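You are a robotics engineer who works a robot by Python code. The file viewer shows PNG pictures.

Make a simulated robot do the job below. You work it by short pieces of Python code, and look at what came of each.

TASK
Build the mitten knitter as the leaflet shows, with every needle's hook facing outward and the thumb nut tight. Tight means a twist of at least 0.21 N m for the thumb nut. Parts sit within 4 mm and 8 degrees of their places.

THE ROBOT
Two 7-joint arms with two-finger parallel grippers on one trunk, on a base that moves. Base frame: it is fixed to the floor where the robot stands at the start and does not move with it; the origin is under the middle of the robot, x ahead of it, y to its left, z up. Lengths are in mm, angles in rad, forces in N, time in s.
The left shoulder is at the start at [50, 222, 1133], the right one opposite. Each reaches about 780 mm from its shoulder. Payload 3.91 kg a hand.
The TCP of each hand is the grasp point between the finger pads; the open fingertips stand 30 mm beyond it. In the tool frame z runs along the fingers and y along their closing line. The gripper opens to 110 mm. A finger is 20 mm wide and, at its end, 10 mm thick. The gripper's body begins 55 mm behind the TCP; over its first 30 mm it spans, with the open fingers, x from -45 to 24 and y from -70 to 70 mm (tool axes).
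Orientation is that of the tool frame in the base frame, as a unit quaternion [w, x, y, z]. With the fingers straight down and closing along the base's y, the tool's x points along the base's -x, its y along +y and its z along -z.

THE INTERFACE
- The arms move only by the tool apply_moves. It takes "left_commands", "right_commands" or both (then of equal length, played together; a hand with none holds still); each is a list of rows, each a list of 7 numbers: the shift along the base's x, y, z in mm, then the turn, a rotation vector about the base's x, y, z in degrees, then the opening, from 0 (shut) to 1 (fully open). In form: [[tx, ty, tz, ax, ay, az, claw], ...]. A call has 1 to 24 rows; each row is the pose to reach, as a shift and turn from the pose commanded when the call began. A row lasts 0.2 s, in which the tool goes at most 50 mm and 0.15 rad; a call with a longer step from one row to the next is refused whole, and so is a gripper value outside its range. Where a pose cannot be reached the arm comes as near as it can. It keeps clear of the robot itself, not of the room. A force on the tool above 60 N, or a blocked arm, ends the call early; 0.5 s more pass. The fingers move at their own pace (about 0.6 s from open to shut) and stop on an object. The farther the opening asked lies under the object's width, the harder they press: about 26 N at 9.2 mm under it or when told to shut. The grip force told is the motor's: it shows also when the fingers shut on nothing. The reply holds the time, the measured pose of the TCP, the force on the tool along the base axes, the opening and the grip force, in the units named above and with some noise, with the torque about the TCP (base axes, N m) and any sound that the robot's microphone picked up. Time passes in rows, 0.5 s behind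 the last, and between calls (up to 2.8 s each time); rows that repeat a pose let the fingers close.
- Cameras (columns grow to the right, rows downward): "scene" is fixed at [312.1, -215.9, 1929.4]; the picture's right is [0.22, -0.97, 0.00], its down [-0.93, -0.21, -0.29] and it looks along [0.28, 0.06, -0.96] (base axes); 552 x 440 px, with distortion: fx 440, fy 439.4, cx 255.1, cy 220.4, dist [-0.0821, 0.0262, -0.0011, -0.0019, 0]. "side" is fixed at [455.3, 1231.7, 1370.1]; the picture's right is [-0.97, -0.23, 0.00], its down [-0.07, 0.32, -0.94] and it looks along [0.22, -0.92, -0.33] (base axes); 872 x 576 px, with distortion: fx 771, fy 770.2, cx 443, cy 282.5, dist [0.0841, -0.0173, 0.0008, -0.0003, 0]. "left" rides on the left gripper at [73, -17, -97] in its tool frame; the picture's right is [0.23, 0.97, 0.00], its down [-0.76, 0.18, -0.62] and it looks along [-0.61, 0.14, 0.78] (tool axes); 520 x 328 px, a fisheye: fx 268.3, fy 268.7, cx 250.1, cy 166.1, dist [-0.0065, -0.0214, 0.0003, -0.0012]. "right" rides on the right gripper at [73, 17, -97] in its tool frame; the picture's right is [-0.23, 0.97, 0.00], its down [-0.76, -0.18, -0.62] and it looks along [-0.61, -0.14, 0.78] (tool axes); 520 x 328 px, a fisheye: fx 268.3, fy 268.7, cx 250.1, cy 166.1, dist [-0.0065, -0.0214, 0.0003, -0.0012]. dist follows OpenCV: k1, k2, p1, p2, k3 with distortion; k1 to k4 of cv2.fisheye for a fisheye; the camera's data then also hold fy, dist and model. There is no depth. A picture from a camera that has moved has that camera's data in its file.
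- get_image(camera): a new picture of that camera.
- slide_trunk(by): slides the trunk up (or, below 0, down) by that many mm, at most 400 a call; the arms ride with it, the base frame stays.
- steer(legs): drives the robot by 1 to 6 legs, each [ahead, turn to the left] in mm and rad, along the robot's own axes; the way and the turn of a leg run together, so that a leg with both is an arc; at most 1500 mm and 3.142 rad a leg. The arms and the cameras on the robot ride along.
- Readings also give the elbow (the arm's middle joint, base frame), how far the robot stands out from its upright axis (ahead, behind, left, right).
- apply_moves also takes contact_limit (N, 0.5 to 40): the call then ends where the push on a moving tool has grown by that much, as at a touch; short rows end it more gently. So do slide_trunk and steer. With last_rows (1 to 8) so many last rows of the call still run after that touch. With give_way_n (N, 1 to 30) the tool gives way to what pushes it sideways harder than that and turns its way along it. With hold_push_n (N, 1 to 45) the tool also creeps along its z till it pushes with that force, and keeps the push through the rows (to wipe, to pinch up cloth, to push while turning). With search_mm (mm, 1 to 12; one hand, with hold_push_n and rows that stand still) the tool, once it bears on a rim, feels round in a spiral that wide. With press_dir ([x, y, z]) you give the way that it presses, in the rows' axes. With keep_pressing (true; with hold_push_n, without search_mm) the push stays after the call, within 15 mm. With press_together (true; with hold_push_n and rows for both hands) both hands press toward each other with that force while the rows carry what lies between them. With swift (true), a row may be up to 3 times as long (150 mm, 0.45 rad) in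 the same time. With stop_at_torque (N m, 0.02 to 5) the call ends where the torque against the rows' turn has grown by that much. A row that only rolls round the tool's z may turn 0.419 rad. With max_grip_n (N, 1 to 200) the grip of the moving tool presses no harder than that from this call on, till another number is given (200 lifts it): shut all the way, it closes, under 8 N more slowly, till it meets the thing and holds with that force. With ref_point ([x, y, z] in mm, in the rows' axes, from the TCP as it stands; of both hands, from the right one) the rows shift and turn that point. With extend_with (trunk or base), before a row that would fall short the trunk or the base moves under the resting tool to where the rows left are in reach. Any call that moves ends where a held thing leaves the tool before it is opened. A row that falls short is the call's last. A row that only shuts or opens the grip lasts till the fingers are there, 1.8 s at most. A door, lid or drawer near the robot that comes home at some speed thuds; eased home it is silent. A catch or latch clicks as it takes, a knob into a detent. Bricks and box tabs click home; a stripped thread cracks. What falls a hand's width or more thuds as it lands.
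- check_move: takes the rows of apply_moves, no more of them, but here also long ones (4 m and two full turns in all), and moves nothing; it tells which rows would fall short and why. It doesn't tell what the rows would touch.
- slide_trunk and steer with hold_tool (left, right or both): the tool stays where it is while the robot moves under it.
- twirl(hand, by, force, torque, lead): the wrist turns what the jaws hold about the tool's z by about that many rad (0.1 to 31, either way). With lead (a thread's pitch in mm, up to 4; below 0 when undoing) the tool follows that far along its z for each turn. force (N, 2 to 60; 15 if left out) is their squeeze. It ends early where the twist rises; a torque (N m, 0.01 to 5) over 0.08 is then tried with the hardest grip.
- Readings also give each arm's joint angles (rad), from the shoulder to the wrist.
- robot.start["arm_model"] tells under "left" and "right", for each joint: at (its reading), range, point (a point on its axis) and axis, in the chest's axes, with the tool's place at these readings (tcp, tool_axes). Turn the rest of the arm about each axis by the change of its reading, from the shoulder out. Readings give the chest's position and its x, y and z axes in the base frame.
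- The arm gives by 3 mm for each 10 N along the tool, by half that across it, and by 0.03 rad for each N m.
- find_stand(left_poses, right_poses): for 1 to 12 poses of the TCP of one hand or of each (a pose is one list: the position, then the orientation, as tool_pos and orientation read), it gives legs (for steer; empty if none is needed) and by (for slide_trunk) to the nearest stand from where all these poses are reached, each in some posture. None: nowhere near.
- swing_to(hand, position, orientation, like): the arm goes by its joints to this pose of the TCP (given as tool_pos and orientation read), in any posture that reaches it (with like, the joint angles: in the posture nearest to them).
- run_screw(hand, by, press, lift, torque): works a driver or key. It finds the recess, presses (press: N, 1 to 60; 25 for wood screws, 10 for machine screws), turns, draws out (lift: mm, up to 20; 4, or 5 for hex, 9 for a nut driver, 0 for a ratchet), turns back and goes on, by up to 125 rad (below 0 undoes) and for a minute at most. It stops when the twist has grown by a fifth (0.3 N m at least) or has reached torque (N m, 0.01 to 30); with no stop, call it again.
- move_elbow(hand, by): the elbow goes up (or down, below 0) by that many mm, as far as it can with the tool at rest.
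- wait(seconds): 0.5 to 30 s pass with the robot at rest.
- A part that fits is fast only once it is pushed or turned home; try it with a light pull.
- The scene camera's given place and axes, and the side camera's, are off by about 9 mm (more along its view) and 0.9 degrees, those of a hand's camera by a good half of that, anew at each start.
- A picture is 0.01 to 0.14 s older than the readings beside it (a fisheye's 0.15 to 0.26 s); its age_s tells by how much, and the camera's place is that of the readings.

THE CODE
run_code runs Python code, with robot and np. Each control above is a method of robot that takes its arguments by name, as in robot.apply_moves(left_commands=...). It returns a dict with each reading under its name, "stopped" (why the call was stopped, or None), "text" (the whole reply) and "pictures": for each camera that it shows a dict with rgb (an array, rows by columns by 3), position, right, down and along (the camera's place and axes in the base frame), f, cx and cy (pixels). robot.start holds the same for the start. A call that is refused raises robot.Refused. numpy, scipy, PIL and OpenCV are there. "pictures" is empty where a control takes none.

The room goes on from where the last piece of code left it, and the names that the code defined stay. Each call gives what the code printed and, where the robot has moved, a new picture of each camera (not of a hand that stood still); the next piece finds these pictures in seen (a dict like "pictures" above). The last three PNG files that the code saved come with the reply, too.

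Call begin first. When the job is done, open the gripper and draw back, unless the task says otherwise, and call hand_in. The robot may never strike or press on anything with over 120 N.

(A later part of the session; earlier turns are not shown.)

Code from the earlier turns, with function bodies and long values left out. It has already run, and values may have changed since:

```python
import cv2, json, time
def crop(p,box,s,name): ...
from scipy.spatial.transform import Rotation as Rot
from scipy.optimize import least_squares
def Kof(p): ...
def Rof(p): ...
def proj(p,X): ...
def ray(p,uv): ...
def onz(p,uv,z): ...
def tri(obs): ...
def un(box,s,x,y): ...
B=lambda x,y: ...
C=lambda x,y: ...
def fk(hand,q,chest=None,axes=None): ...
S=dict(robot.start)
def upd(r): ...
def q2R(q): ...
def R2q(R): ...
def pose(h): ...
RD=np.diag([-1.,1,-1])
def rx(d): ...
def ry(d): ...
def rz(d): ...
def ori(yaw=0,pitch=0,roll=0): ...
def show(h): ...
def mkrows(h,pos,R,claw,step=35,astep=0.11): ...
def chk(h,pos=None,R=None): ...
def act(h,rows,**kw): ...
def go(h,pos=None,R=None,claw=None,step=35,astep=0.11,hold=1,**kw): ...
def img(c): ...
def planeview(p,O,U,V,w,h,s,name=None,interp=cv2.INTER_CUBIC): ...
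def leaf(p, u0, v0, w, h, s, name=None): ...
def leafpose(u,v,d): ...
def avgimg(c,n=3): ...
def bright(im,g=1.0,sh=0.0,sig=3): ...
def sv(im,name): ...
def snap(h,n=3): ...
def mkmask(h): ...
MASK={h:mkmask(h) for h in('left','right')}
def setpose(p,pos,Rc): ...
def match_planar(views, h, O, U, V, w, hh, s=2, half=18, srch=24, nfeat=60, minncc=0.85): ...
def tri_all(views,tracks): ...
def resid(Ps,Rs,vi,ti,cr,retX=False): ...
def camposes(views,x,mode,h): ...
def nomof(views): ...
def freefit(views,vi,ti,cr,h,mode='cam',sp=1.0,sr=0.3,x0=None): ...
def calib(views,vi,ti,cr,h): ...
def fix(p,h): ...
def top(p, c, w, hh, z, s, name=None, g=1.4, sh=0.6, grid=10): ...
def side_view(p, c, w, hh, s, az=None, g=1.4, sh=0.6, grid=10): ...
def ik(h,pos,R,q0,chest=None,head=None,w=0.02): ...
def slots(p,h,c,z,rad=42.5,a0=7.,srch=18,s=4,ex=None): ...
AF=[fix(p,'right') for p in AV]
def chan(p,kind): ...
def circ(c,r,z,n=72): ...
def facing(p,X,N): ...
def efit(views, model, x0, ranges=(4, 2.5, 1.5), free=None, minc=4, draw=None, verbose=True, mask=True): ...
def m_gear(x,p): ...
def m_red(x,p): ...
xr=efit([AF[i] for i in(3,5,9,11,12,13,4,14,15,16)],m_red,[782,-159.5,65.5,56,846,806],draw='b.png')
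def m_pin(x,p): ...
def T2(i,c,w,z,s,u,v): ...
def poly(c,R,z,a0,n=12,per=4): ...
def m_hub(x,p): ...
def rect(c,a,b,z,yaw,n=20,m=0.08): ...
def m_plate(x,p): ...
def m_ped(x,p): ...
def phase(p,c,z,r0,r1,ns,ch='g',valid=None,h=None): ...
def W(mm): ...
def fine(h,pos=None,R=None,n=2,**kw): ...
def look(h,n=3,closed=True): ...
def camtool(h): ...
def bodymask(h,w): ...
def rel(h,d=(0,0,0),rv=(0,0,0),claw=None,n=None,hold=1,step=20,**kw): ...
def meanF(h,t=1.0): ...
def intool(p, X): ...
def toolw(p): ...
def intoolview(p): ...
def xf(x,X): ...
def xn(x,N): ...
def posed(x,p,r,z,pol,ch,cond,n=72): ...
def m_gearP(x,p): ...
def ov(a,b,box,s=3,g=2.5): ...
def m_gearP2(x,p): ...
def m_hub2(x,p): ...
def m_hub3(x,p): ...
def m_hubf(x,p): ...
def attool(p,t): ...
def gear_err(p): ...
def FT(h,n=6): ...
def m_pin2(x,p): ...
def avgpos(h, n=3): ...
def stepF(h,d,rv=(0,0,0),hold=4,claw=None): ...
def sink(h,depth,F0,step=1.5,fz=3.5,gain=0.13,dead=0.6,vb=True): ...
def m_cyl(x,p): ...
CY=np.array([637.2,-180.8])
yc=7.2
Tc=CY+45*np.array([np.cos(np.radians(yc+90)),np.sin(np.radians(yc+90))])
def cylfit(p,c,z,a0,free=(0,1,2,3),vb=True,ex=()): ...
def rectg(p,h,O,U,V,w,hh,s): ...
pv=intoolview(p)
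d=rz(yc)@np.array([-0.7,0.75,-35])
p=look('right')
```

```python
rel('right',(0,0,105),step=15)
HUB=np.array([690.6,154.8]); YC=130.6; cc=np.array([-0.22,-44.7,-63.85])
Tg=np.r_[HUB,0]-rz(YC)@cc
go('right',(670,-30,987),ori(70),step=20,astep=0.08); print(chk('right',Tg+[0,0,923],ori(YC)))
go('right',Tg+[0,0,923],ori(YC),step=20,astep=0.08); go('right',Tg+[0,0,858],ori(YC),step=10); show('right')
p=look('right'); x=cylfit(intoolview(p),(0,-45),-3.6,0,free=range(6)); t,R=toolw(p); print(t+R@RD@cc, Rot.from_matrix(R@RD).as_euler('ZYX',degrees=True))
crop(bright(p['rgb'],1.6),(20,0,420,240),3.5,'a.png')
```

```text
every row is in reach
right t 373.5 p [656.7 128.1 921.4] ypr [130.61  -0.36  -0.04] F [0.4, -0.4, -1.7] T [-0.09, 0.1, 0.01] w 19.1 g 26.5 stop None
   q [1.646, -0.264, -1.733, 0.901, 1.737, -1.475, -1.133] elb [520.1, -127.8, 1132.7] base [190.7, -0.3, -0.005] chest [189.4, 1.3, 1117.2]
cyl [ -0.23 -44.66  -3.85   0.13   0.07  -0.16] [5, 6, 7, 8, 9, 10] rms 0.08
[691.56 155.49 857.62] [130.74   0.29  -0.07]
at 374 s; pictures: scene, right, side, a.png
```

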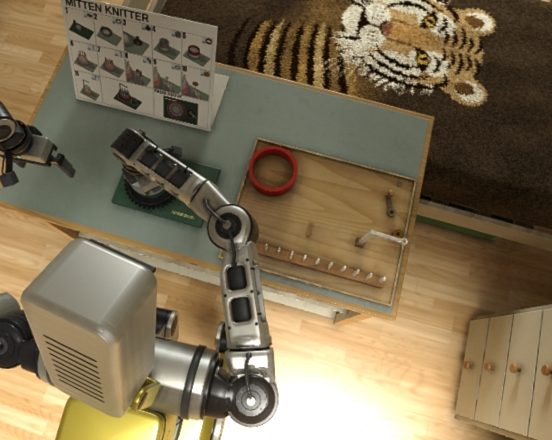

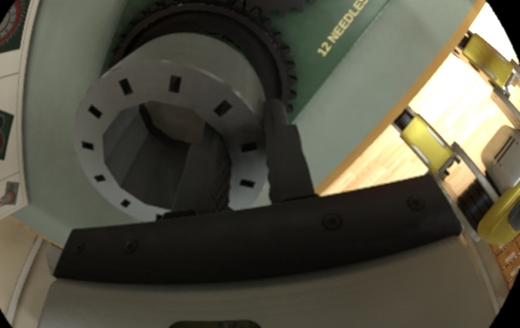

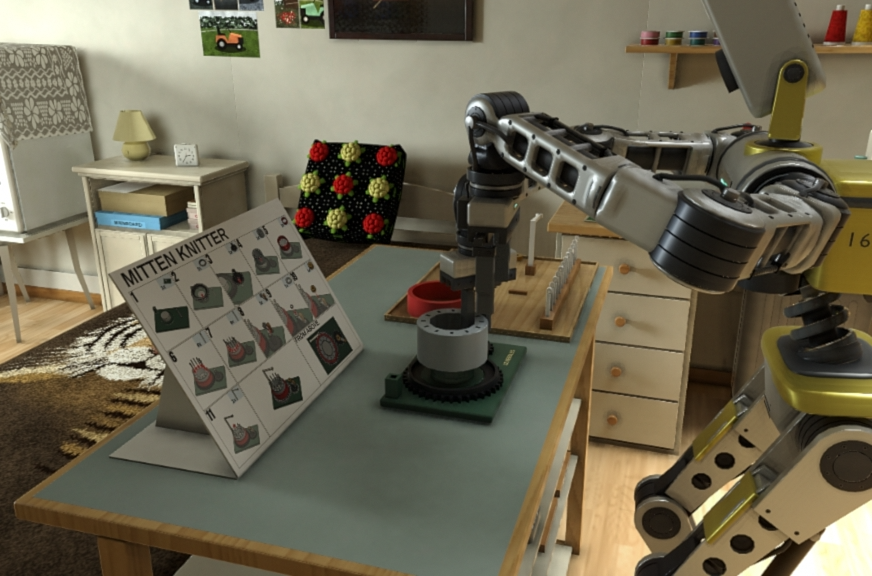

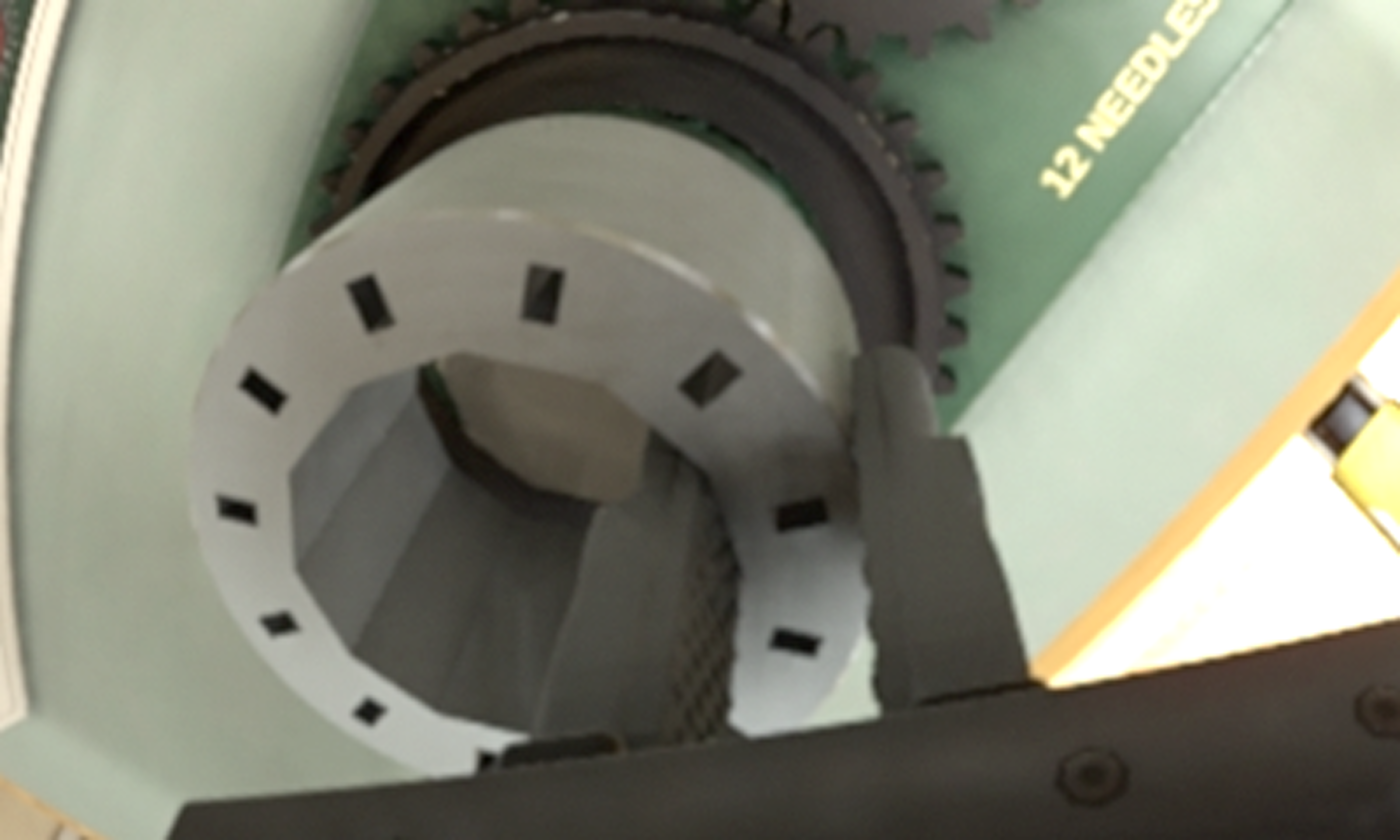

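```python
rel('right',(-0.6,-0.5,0),n=1); F0,T0=FT('right',4); print(F0,T0)
print(sink('right',5,F0,step=5)); res=sink('right',33,F0,step=1.2,fz=5); print(res); show('right')
p=look('right'); t,R=toolw(p); print(t+R@RD@cc); crop(bright(p['rgb'],1.6),(20,0,420,240),3.5,'a.png')
```

```text
[-0.1  -0.04 -2.67] [-0.08  0.1  -0.01]
  5 [657.3 126.9 916.5] [ 0.06  0.21 -0.29] [-0.09  0.08 -0.01]
(True, 5, array([ 0.06,  0.21, -0.29]), array([0., 0.]))
  27.6 [657.  125.6 890.8] [0.36 0.08 1.88] [ 0.    0.09 -0.02]
  28.8 [657.  125.5 890.7] [ 0.79 -0.04  5.08] [ 0.01  0.14 -0.01]
   relieved [657.  125.5 890.7] [1.04 0.32 5.72]
(False, 28.79999999999999, array([1.04, 0.32, 5.72]), array([ 0.1, -0. ]))
right t 405.1 p [657.  125.5 890.7] ypr [130.71  -0.11  -0.3 ] F [1.1, 0.1, 1.5] T [0.02, 0.13, -0.05] w 19.1 g 26.0 stop None
   q [1.583, -0.264, -1.756, 0.897, 1.695, -1.431, -1.133] elb [523.0, -128.2, 1118.3] base [190.7, -0.3, -0.005] chest [189.1, 1.3, 1117.2]
[690.94 154.6  826.76]
at 406 s; pictures: scene, right, side, a.png
```

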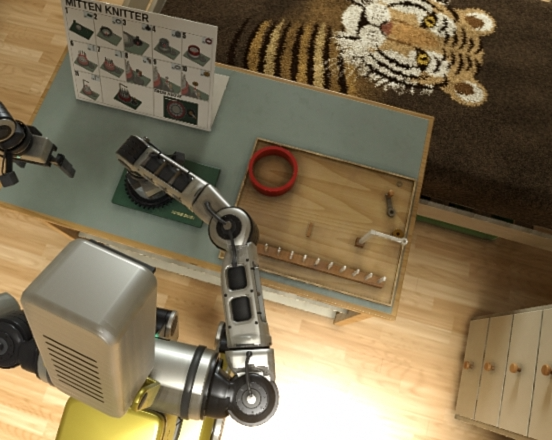

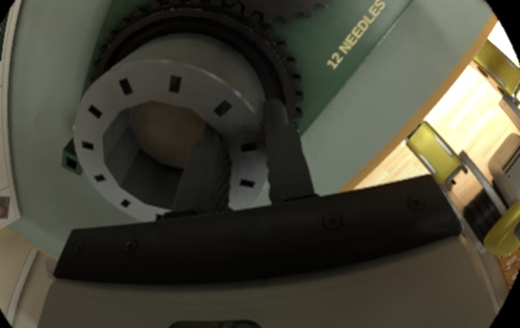

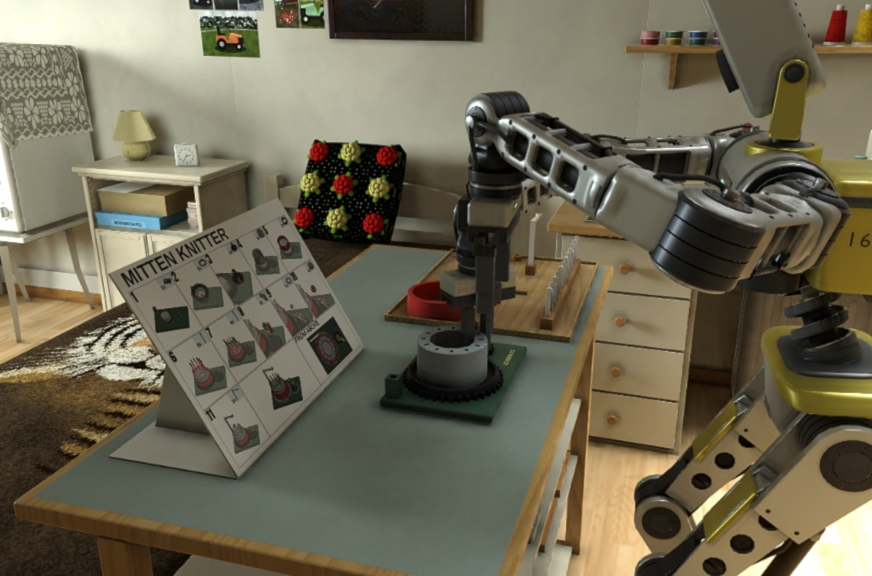

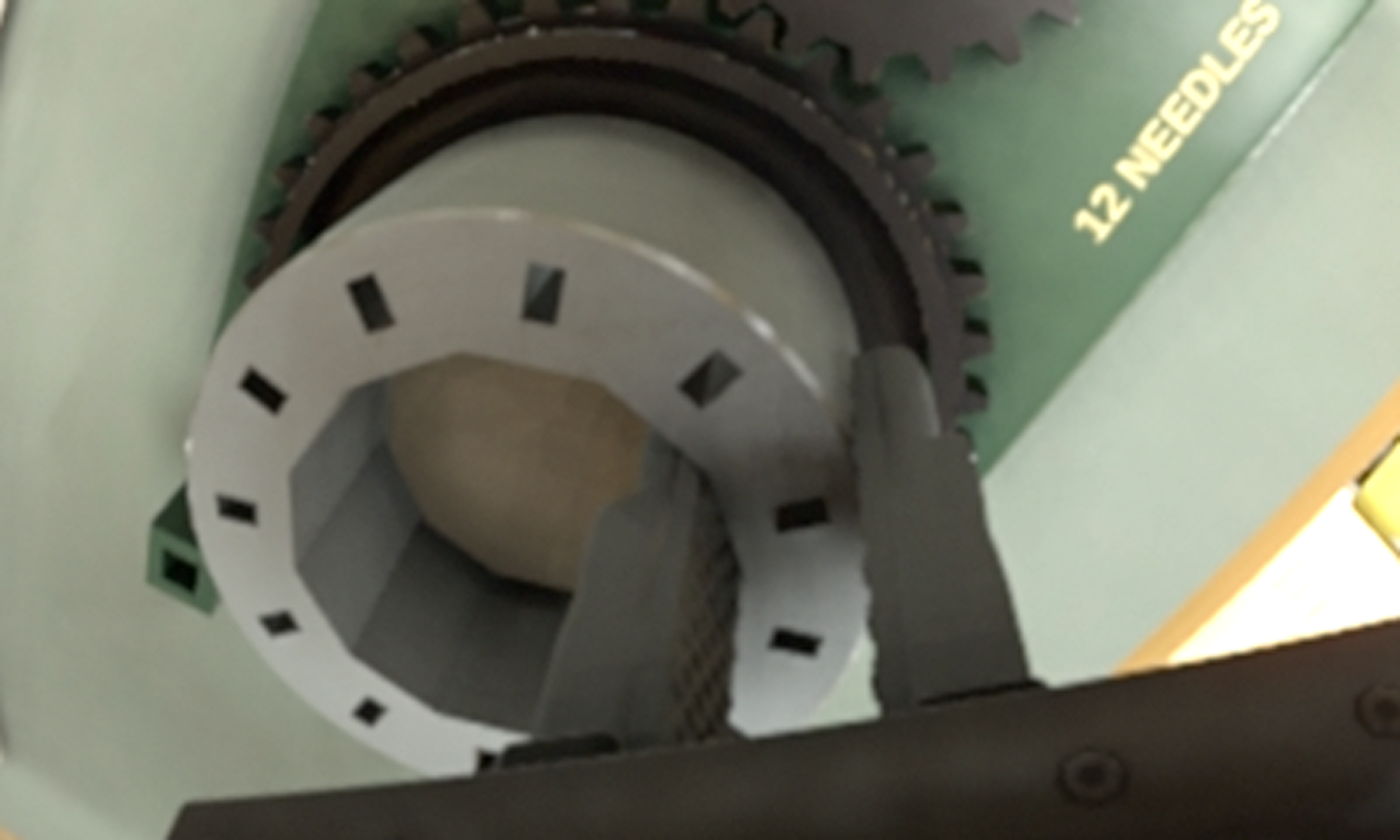

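```python
for i in range(2):
    F,T=stepF('right',(0.1,0,-1)); print(pose('right')[0],F-F0,T-T0)
rel('right',(0,0,2.6),n=1); rel('right',claw=W(30),n=1,hold=2); 
p=look('right'); x=cylfit(intoolview(p),(0,-45),-3.6,0,free=range(6))
rel('right',(0,0,60),step=15); p=look('right'); x=cylfit(p,HUB,886,10.7,free=range(6))
print(S['trunk travel left (down, up)'],S['chest position'])
```

```text
[657.  125.5 890.7] [0.5  0.24 7.26] [0.07 0.03 0.02]
[656.9 125.5 890.7] [0.61 0.28 9.04] [0.09 0.05 0.02]
cyl [ -0.32 -44.68  -4.09   0.14  -0.01  -0.25] [2, 3, 5, 6, 7, 8, 9, 10] rms 0.09
cyl [692.   154.85 885.62  10.87  -0.01  -0.22] [0, 1, 2, 6, 7, 8, 9, 10, 11] rms 0.16
[-359.0, 124.0] [189.7, 0.8, 1117.4]
at 412 s; pictures: scene, right, side
```

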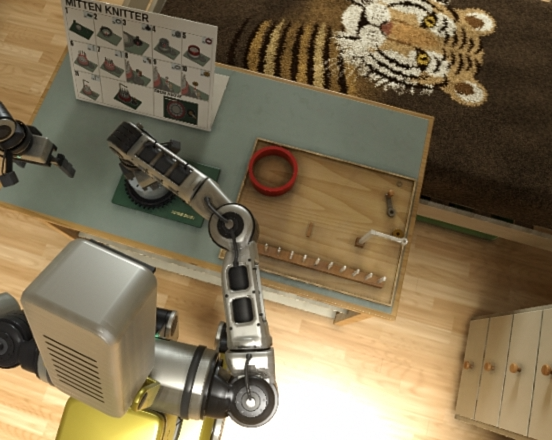

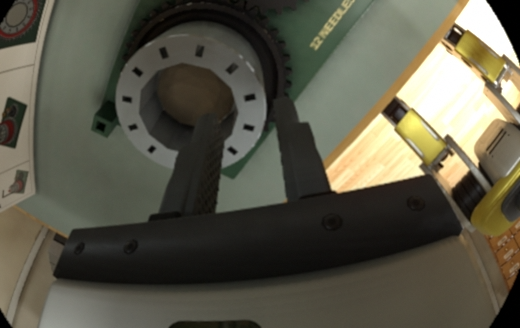

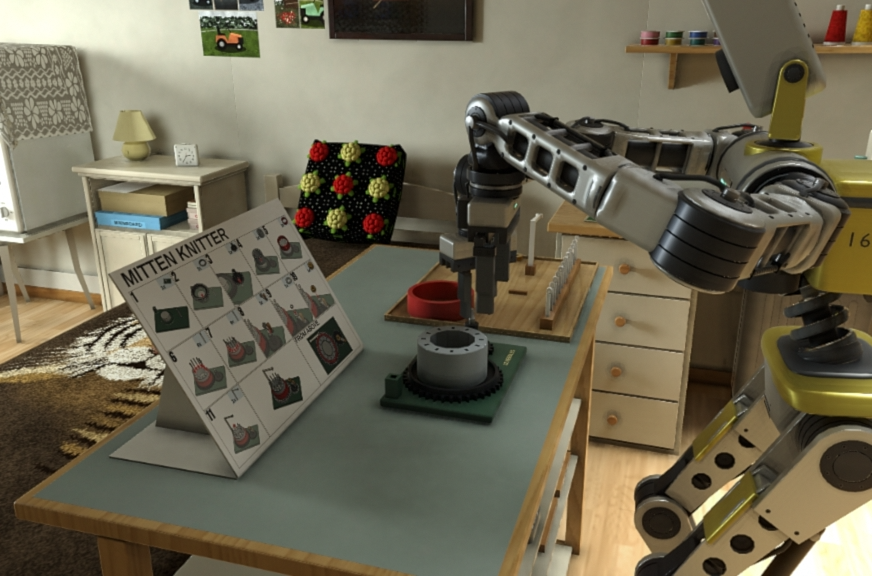

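```python
rel('right',(0,0,40),step=20)
r=upd(robot.slide_trunk(by=14)); 
RC=np.array([783.6,-158.3]); Tr=RC+[-61.3,0]
go('right',np.r_[Tr,990],ori(90),claw=0); go('right',np.r_[Tr,884],ori(90),step=20); show('right')
p=look('right'); x=efit([p],m_red,xr,free=[0,1,2,3,4,5],draw='a.png'); print(intool(p,[x[0],x[1],x[4]]))
r=rel('right',(0,0,-12),n=12,contact_limit=2.5); show('right'); p=look('right'); print(toolw(p)[0])
x=efit([p],m_red,xr,free=[0,1,2,3]); print(intool(p,[x[0],x[1],x[4]]))
```

```text
right t 417.9 p [ 721.6 -157.1  883.4] ypr [90.08 -0.16  0.  ] F [0.2, 0.4, -0.6] T [-0.01, 0.02, -0.03] w 0.2 g 19.0 stop None
   q [1.581, 0.489, -1.789, 1.299, 1.634, -1.368, -0.771] elb [512.1, -345.0, 1130.3] base [190.7, -0.3, -0.005] chest [188.7, 0.3, 1132.3]
fit [988.05  21.42 238.55 201.86 481.02 347.83] n 86 med 0.17
[-179.51 -267.16  401.85]
STOP: stopped in row 12 (right hand): the force on the tool changed by as much as was asked; the commanded pose now lies on the row's line, as far along as the tool got
right t 421.2 p [ 721.6 -157.3  876.8] ypr [90.08 -0.16  0.  ] F [0.0, 0.8, 0.4] T [-0.01, 0.03, 0.0] w 0.2 g 19.2 stop stopped in row 12 (right hand): the force on the tool changed by as much as was asked; the commanded pose now lies on the row's line, as far along as the tool got
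   q [1.564, 0.485, -1.791, 1.293, 1.623, -1.356, -0.771] elb [510.4, -344.1, 1125.6] base [190.7, -0.3, -0.005] chest [188.6, 0.3, 1132.3]
[ 721.17 -157.33  876.95]
fit [ 783.53 -158.13   66.92   56.63  844.67  807.37] n 85 med 0.17
[  0.83 -62.35  32.31]
at 422 s; pictures: scene, right, left, side, a.png
```

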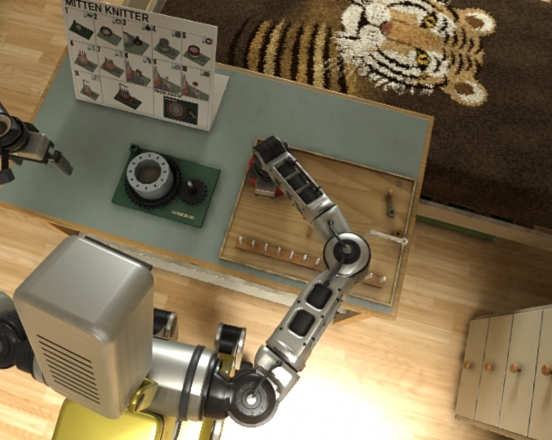

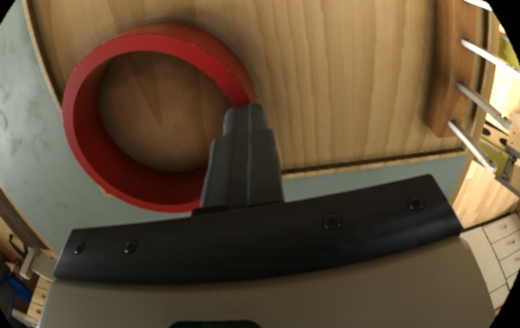

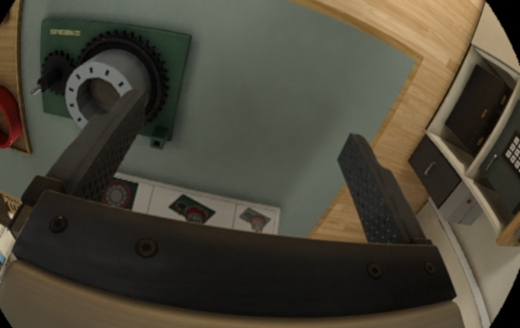

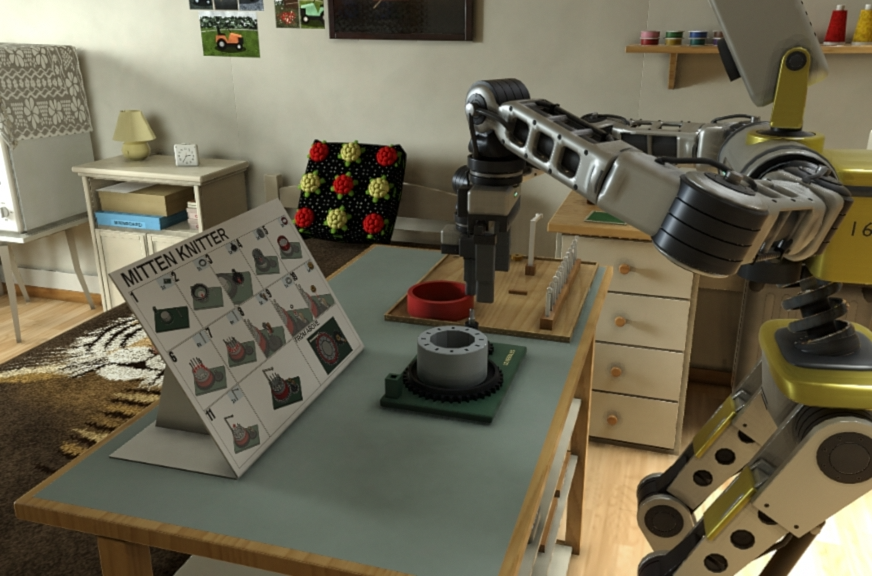

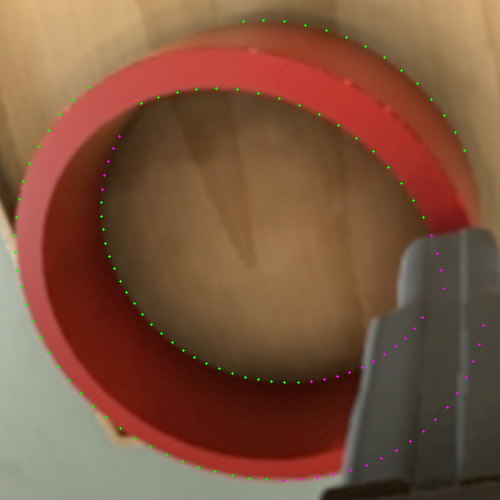

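```python
def m_redP(x,p):
    return [posed(x,p,66.15,40,-1,'red',lambda f:f<-0.05),posed(x,p,56,40,1,'red',lambda f:f>0.05),posed(x,p,56,0,-1,'red',lambda f:f<-0.2),posed(x,p,66.15,0,-1,'red',lambda f:f>0.1)]
rel('right',(0.3,-0.5,3),n=1); rel('right',claw=W(20),n=1,hold=2); rel('right',(0,0,-10.5),n=5,contact_limit=3)
rel('right',claw=0,n=1,hold=3); show('right'); print(meanF('right'))
p=look('right'); r0=p; x=efit([intoolview(p)],m_redP,[0,-61,-63,0,0])
rel('right',(0,0,15),step=3); print(FT('right',4))
rel('right',(0,0,35),step=7); p=look('right'); x=efit([intoolview(p)],m_redP,x,draw='a.png'); show('right')
```

```text
right t 425.9 p [ 721.7 -158.4  869.1] ypr [90.16 -0.16 -0.16] F [0.0, 0.2, 0.1] T [0.03, 0.04, 0.03] w 9.4 g 26.4 stop None
   q [1.55, 0.485, -1.791, 1.286, 1.613, -1.346, -0.775] elb [512.0, -343.8, 1123.4] base [190.7, -0.3, -0.005] chest [188.7, 0.3, 1132.3]
[0.32 0.24 0.06]
fit [ -0.02 -62.19 -64.78  -0.48  -0.78] n 60 med 0.17
(array([-0.04,  0.05, -1.37]), array([-0.  ,  0.08, -0.02]))
fit [ -0.23 -61.87 -64.57  -0.28  -0.94] n 59 med 0.15
right t 432.6 p [ 721.3 -157.1  918. ] ypr [90.   -0.16  0.  ] F [0.2, 0.2, -0.8] T [-0.04, 0.07, 0.0] w 9.4 g 26.0 stop None
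   q [1.623, 0.501, -1.74, 1.314, 1.651, -1.445, -0.771] elb [510.4, -347.9, 1141.3] base [190.7, -0.3, -0.005] chest [188.8, 0.3, 1132.3]
at 433 s; pictures: scene, right, side, a.png
```

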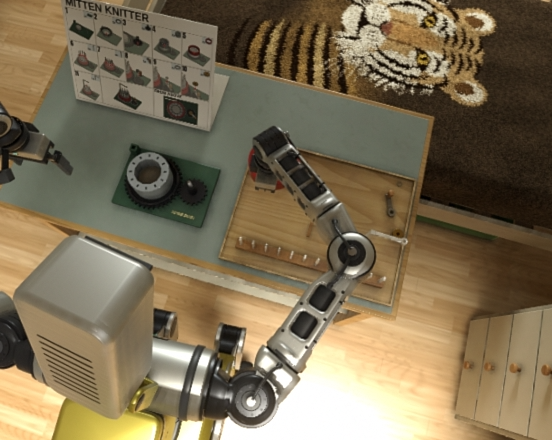

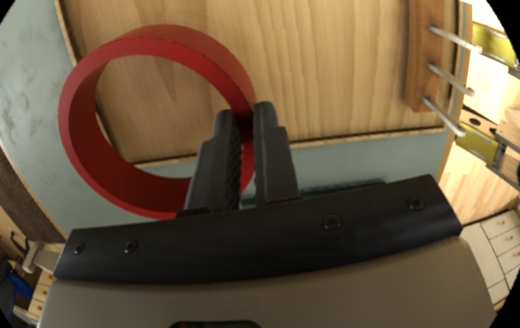

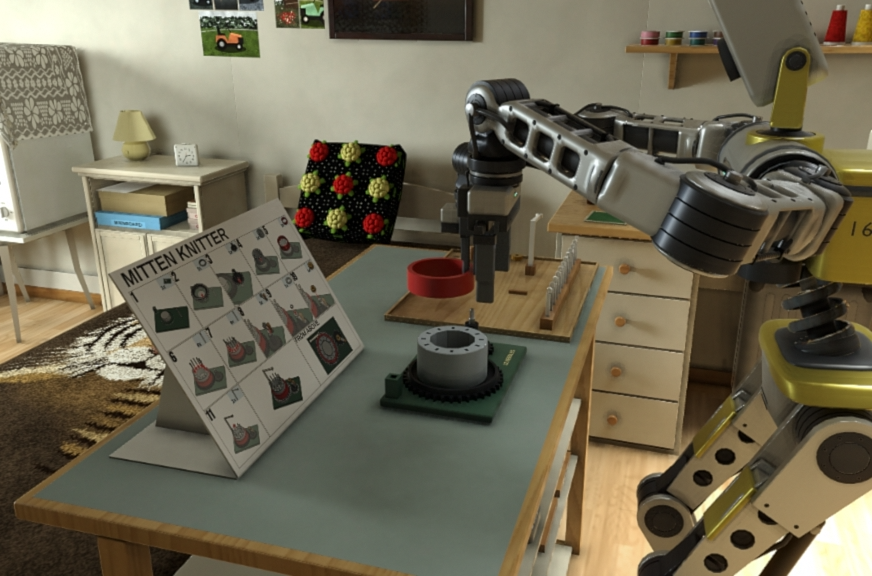

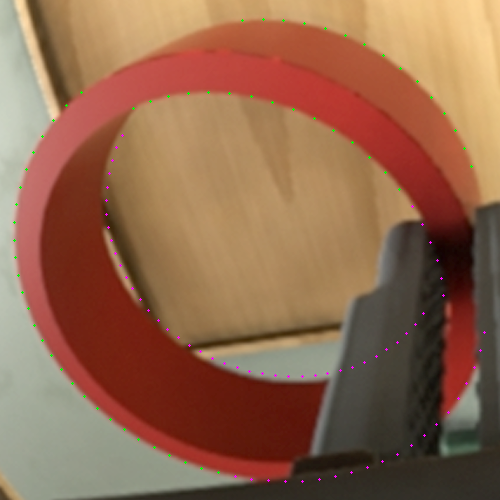

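```python
def m_redP(x,p):
    return [posed(x,p,x[5],40,-1,'red',lambda f:f<-0.05),posed(x,p,x[6],40,1,'red',lambda f:f>0.05),posed(x,p,x[6],0,1,'red',lambda f:f<-0.2),posed(x,p,x[5],0,-1,'red',lambda f:f>0.1)]
r1=p; x=efit([intoolview(r1)],m_redP,[0,-61,-63,0,0,66.15,56],free=[0,1,3,4,5,6])
rel('right',(0,0,65),step=10)
HUB=np.array([690.9,154.7]); YR=130.; cr_=np.array([x[0],x[1],-63])
Tg=np.r_[HUB,0]-rz(YR)@cr_
go('right',Tg+[0,0,920],ori(YR),step=15,astep=0.06); r2=look('right'); go('right',Tg+[0,0,892],ori(YR),step=7); show('right')
p=look('right'); pv=intoolview(p)
xrr=efit([intoolview(r1),intoolview(r2),pv],m_redP,x,free=[0,1,3,4,5,6],draw='a.png')
q=dict(pv); q['mask']=p['mask']&(255*(cv2.dilate((chan(p,'red')>25).astype(np.uint8),np.ones((3,3)))==0)).astype(np.uint8)
xc_=cylfit(q,(0,-61),-69,10.8-YR)
crop(bright(p['rgb'],1.6),(20,0,420,240),3.5,'b.png')
```

```text
fit [  0.56 -60.82 -63.     1.5    0.19  66.74  58.65] n 81 med 0.27
right t 440.4 p [646.5 114.7 955.1] ypr [129.95   0.05  -0.1 ] F [-0.5, 0.3, -1.7] T [-0.05, 0.05, 0.02] w 9.5 g 26.1 stop None
   q [1.642, -0.183, -1.644, 1.04, 1.672, -1.529, -1.049] elb [527.5, -150.6, 1153.7] base [190.7, -0.3, -0.005] chest [189.1, -0.0, 1134.6]
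fit [  0.43 -60.86 -63.     1.36   0.09  66.51  58.45] n 250 med 0.3
cyl [   2.05  -59.57  -68.11 -119.27    0.      0.  ] [0, 1, 2, 3, 11] rms 0.11
at 441 s; pictures: scene, right, side, a.png, b.png
```

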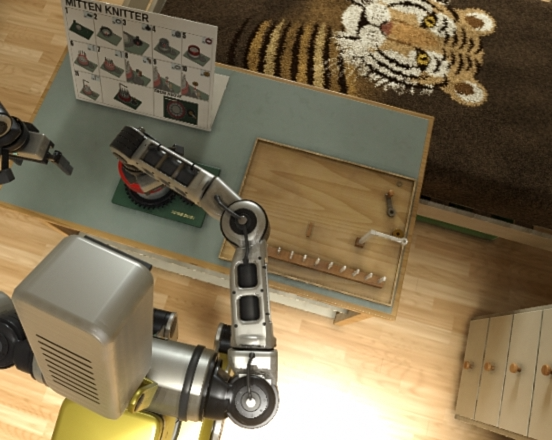

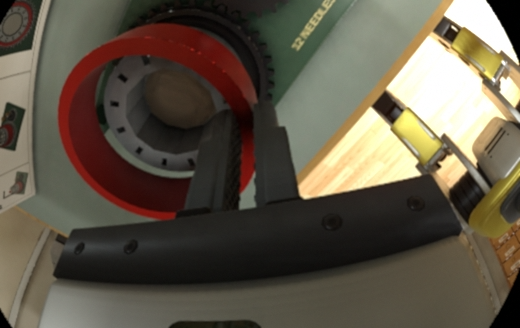

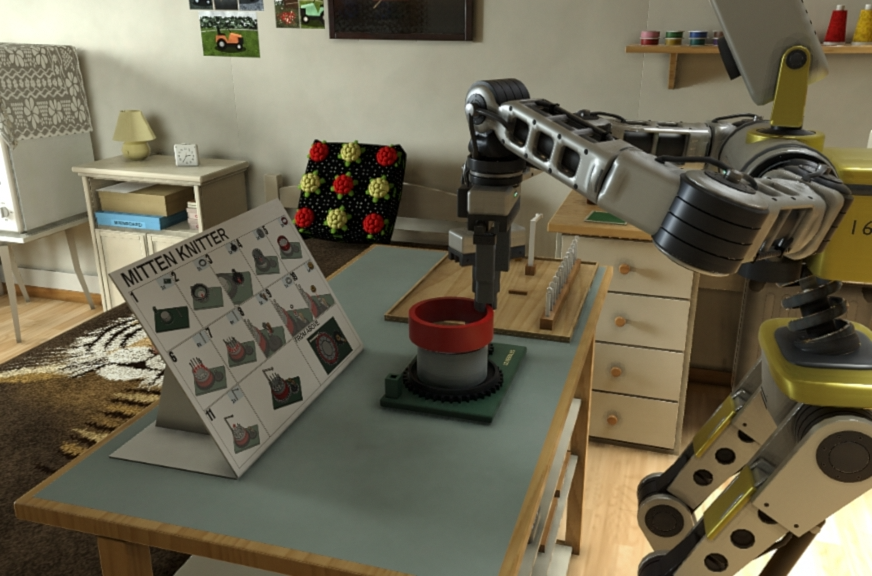

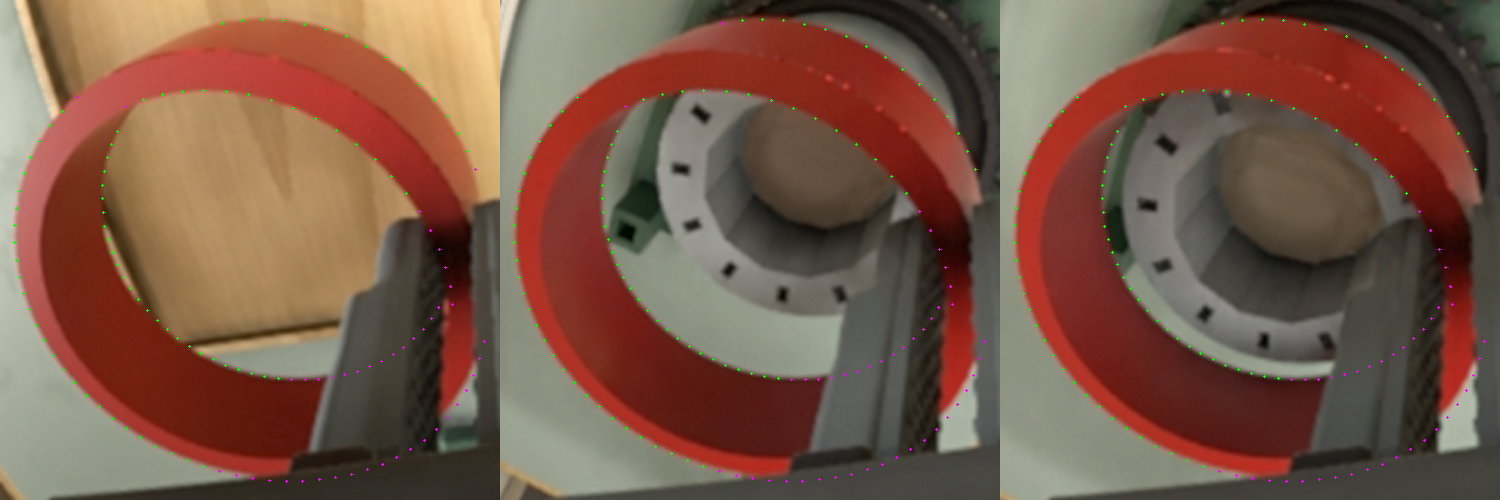

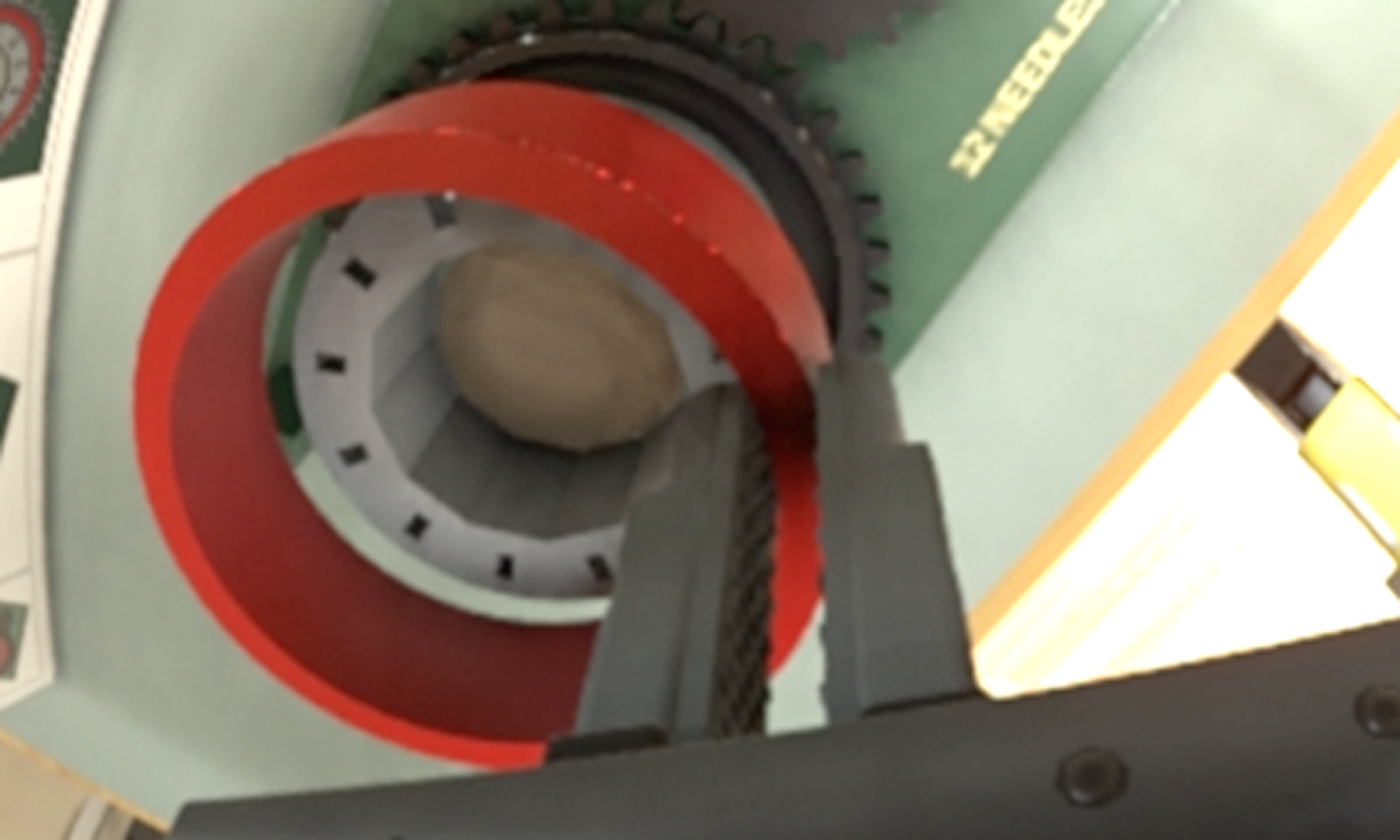

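```python
def m_redP(x,p):
    return [posed(x,p,x[5],40,-1,'red',lambda f:f<-0.05),posed(x,p,x[6],40,1,'red',lambda f:f>0.05),posed(x,p,x[7],0,1,'red',lambda f:f<-0.2),posed(x,p,x[5],0,-1,'red',lambda f:f>0.1)]
xrr=efit([intoolview(r1),intoolview(r2),pv],m_redP,[0,-61,-63,0,0,66.3,56,58],free=[0,1,3,4,5,6,7])
xr2=efit([intoolview(r1),intoolview(r2),pv],m_redP,[0,-61,-63,0,0,66.3,56,58],free=[0,1,5,6,7])
d=rz(YR)@np.r_[xc_[:2]-(xrr[:2]+xr2[:2])/2,0]; print(d)
rel('right',d*0.9,n=1); F0,T0=FT('right',3); print(F0)
res=sink('right',36,F0,step=1.5,fz=2.5); print(res); show('right')
p=look('right'); crop(bright(p['rgb'],1.6),(20,0,420,240),3.5,'b.png')
```

```text
fit [ -0.45 -60.64 -63.     0.47  -0.86  65.75  56.23  58.28] n 255 med 0.23
fit [ -0.81 -60.65 -63.     0.     0.    65.55  56.36  58.62] n 249 med 0.26
[-2.55  1.37  0.  ]
[ 0.29 -0.01 -1.52]
  36.0 [644.4 115.8 919.4] [-0.34  0.02  0.24] [-0.02  0.07  0.01]
(True, 36.0, array([-0.34,  0.02,  0.24]), array([0., 0.]))
right t 469.7 p [644.4 115.8 919.4] ypr [129.95  -0.     0.  ] F [0.0, -0.4, -1.5] T [-0.02, 0.07, 0.01] w 9.5 g 25.9 stop None
   q [1.587, -0.192, -1.712, 1.037, 1.658, -1.454, -1.047] elb [526.6, -146.2, 1142.0] base [190.7, -0.3, -0.005] chest [187.8, 0.6, 1139.6]
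at 470 s; pictures: scene, right, side, b.png
```

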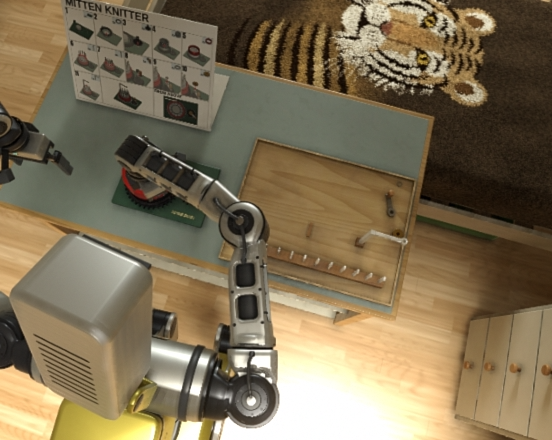

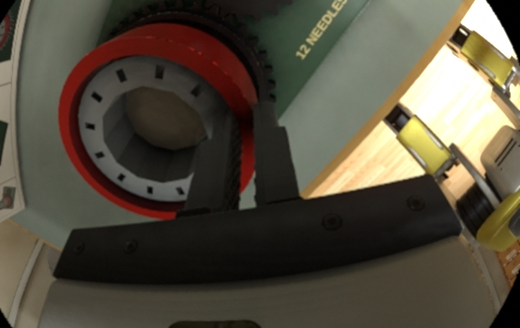

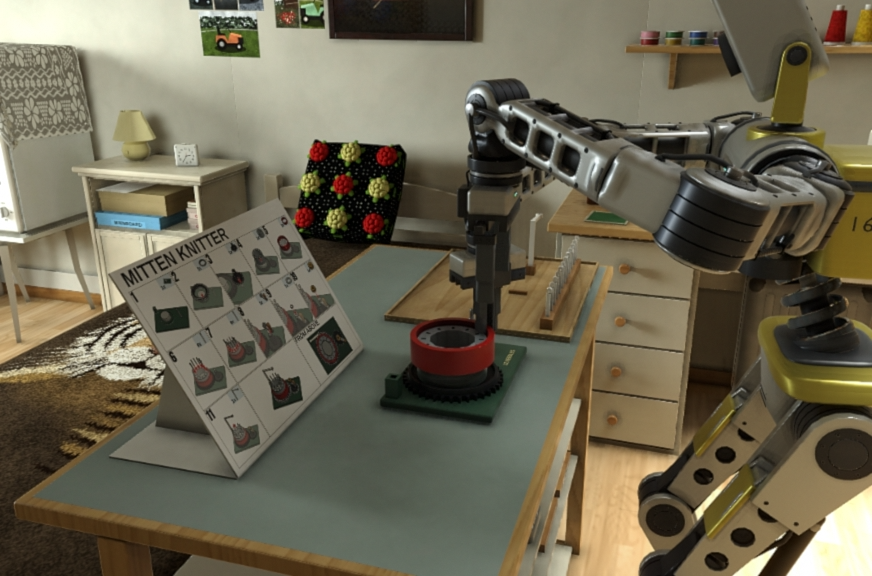

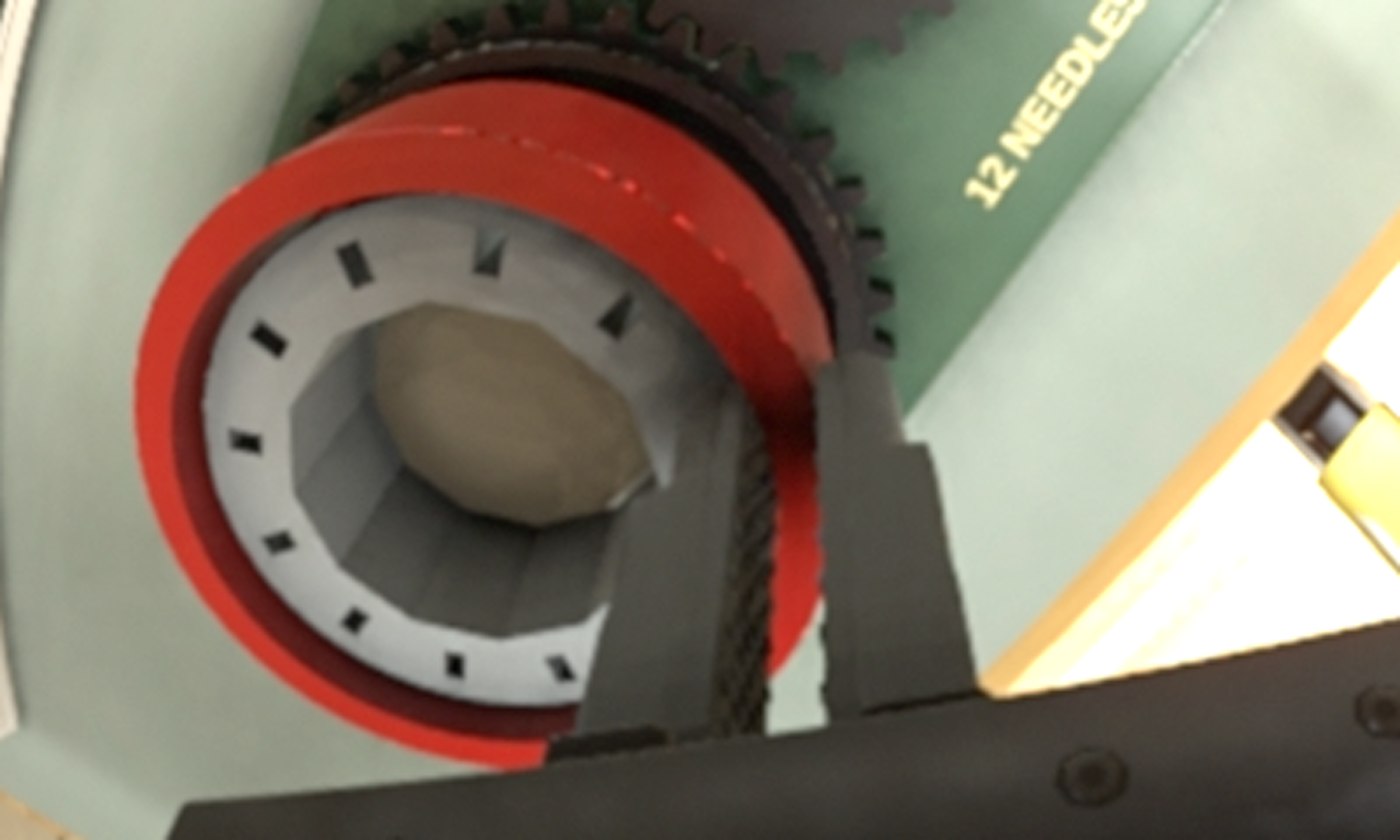

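```python
res=sink('right',2.2,F0,step=1.1,fz=1.5); print(res)
az=np.radians(105); e=np.array([np.cos(az),np.sin(az),0]); H3=np.r_[HUB,0]
RLb=ori(-75,45)
T1=H3+e*190+[0,0,980]; T2_=H3+e*110+[0,0,894]
print(chk('left',T1,RLb)); go('left',T1,RLb,claw=W(12)); print(chk('left',T2_,RLb)); print(chk('left',T2_-[0,0,30]-e*16,RLb))
go('left',T2_,RLb,step=15,contact_limit=4); show('left'); show('right')
```

```text
2.2 [643.  115.6 917.6] [-0.19  0.09  0.12] [-0.04  0.06  0.  ]
(True, 2.2, array([-0.19,  0.09,  0.12]), array([0., 0.]))
every row is in reach
every row is in reach
every row is in reach
left t 481.0 p [661.7 262.2 893.3] ypr [-75.29  45.03   0.15] F [0.0, 0.0, 0.4] T [0.0, 0.0, 0.04] w 11.7 g 0.1 stop None
   q [1.281, 1.18, -1.566, 1.593, 2.22, -0.904, -1.246] elb [365.1, 487.6, 1101.4] base [190.7, -0.3, -0.005] chest [189.1, -0.1, 1141.5]
right t 481.0 p [643.  115.6 917.3] ypr [129.84  -0.     0.  ] F [0.5, -0.5, -1.2] T [-0.08, 0.05, -0.01] w 9.5 g 26.0 stop None
   q [1.578, -0.194, -1.717, 1.035, 1.653, -1.447, -1.047] elb [525.5, -145.5, 1140.9] base [190.7, -0.3, -0.005] chest [189.1, -0.1, 1141.5]
at 481 s; pictures: scene, left, side
```

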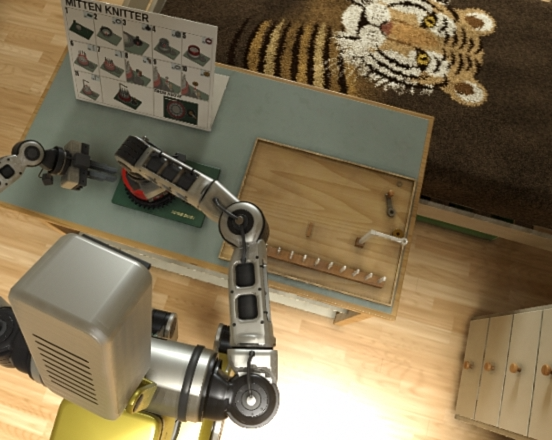

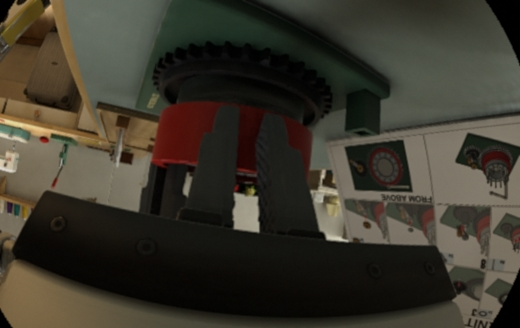

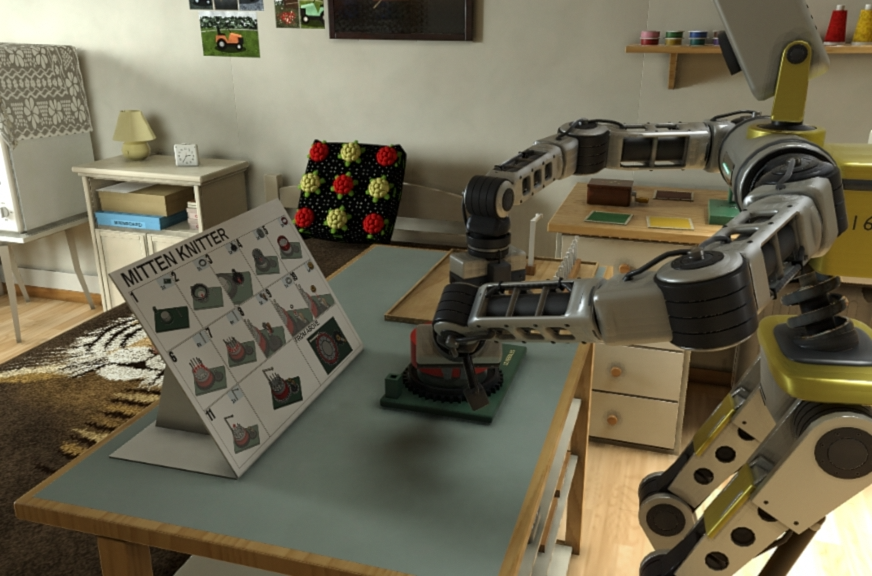

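```python
F0r,_=FT('right',3); F0l,_=FT('left',3); print(F0r,F0l)
for i in range(6):
    F,T=stepF('right',-e*0.5); print('R',(F-F0r),(F-F0r)@e)
    if (F-F0r)@e>0.5: break
rel('left',-e*9,n=5,contact_limit=2.5)
for i in range(22):
    F,T=stepF('left',-e*0.6); fr=np.array(S['right_mean force'])-F0r if 'right_mean force' in S else None
    if np.linalg.norm(F-F0l)>0.6: print('L',pose('left')[0],F-F0l,(F-F0l)@e,'R',fr)
    if (F-F0l)@e>3.0: break
print(meanF('left')-F0l,meanF('right')-F0r); show('left')
```

```text
[-0.1   0.09 -1.03] [ 0.12 -0.22 -0.21]
R [ 0.01 -0.22 -0.15] -0.21422914208427854
R [ 0.33  0.48 -0.7 ] 0.3790968418852626
R [-0.26  2.12 -0.11] 2.115918433609822
L [664.3 252.4 892.7] [0.18 0.36 0.65] 0.3043656220999077 R [-0.37  2.69 -0.17]
L [664.3 252.5 892.7] [0.14 0.11 0.61] 0.07323692733174145 R [-0.22  2.58  0.11]
L [668.  243.5 892.9] [-0.73  1.72  0.08] 1.8535500768963347 R [-0.43  1.74 -0.37]
L [668.  243.4 892.9] [-0.88  2.66  0.27] 2.8003432103734367 R [-0.31  1.35 -0.08]
L [668.1 243.3 892.8] [-1.48  4.27  0.12] 4.51077521776035 R [-0.14  0.8  -0.31]
[-1.66  4.35  0.25] [ 0.04  0.7  -0.38]
left t 510.6 p [668.2 243.3 892.8] ypr [-75.29  45.03   0.15] F [-2.3, 4.7, -0.8] T [0.07, 0.03, -0.02] w 11.7 g 0.2 stop None
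   q [1.379, 1.145, -1.669, 1.611, 2.231, -0.864, -1.203] elb [378.5, 483.3, 1106.2] base [190.7, -0.3, -0.005] chest [188.0, 0.8, 1133.8]
at 511 s; pictures: scene, left, side
```

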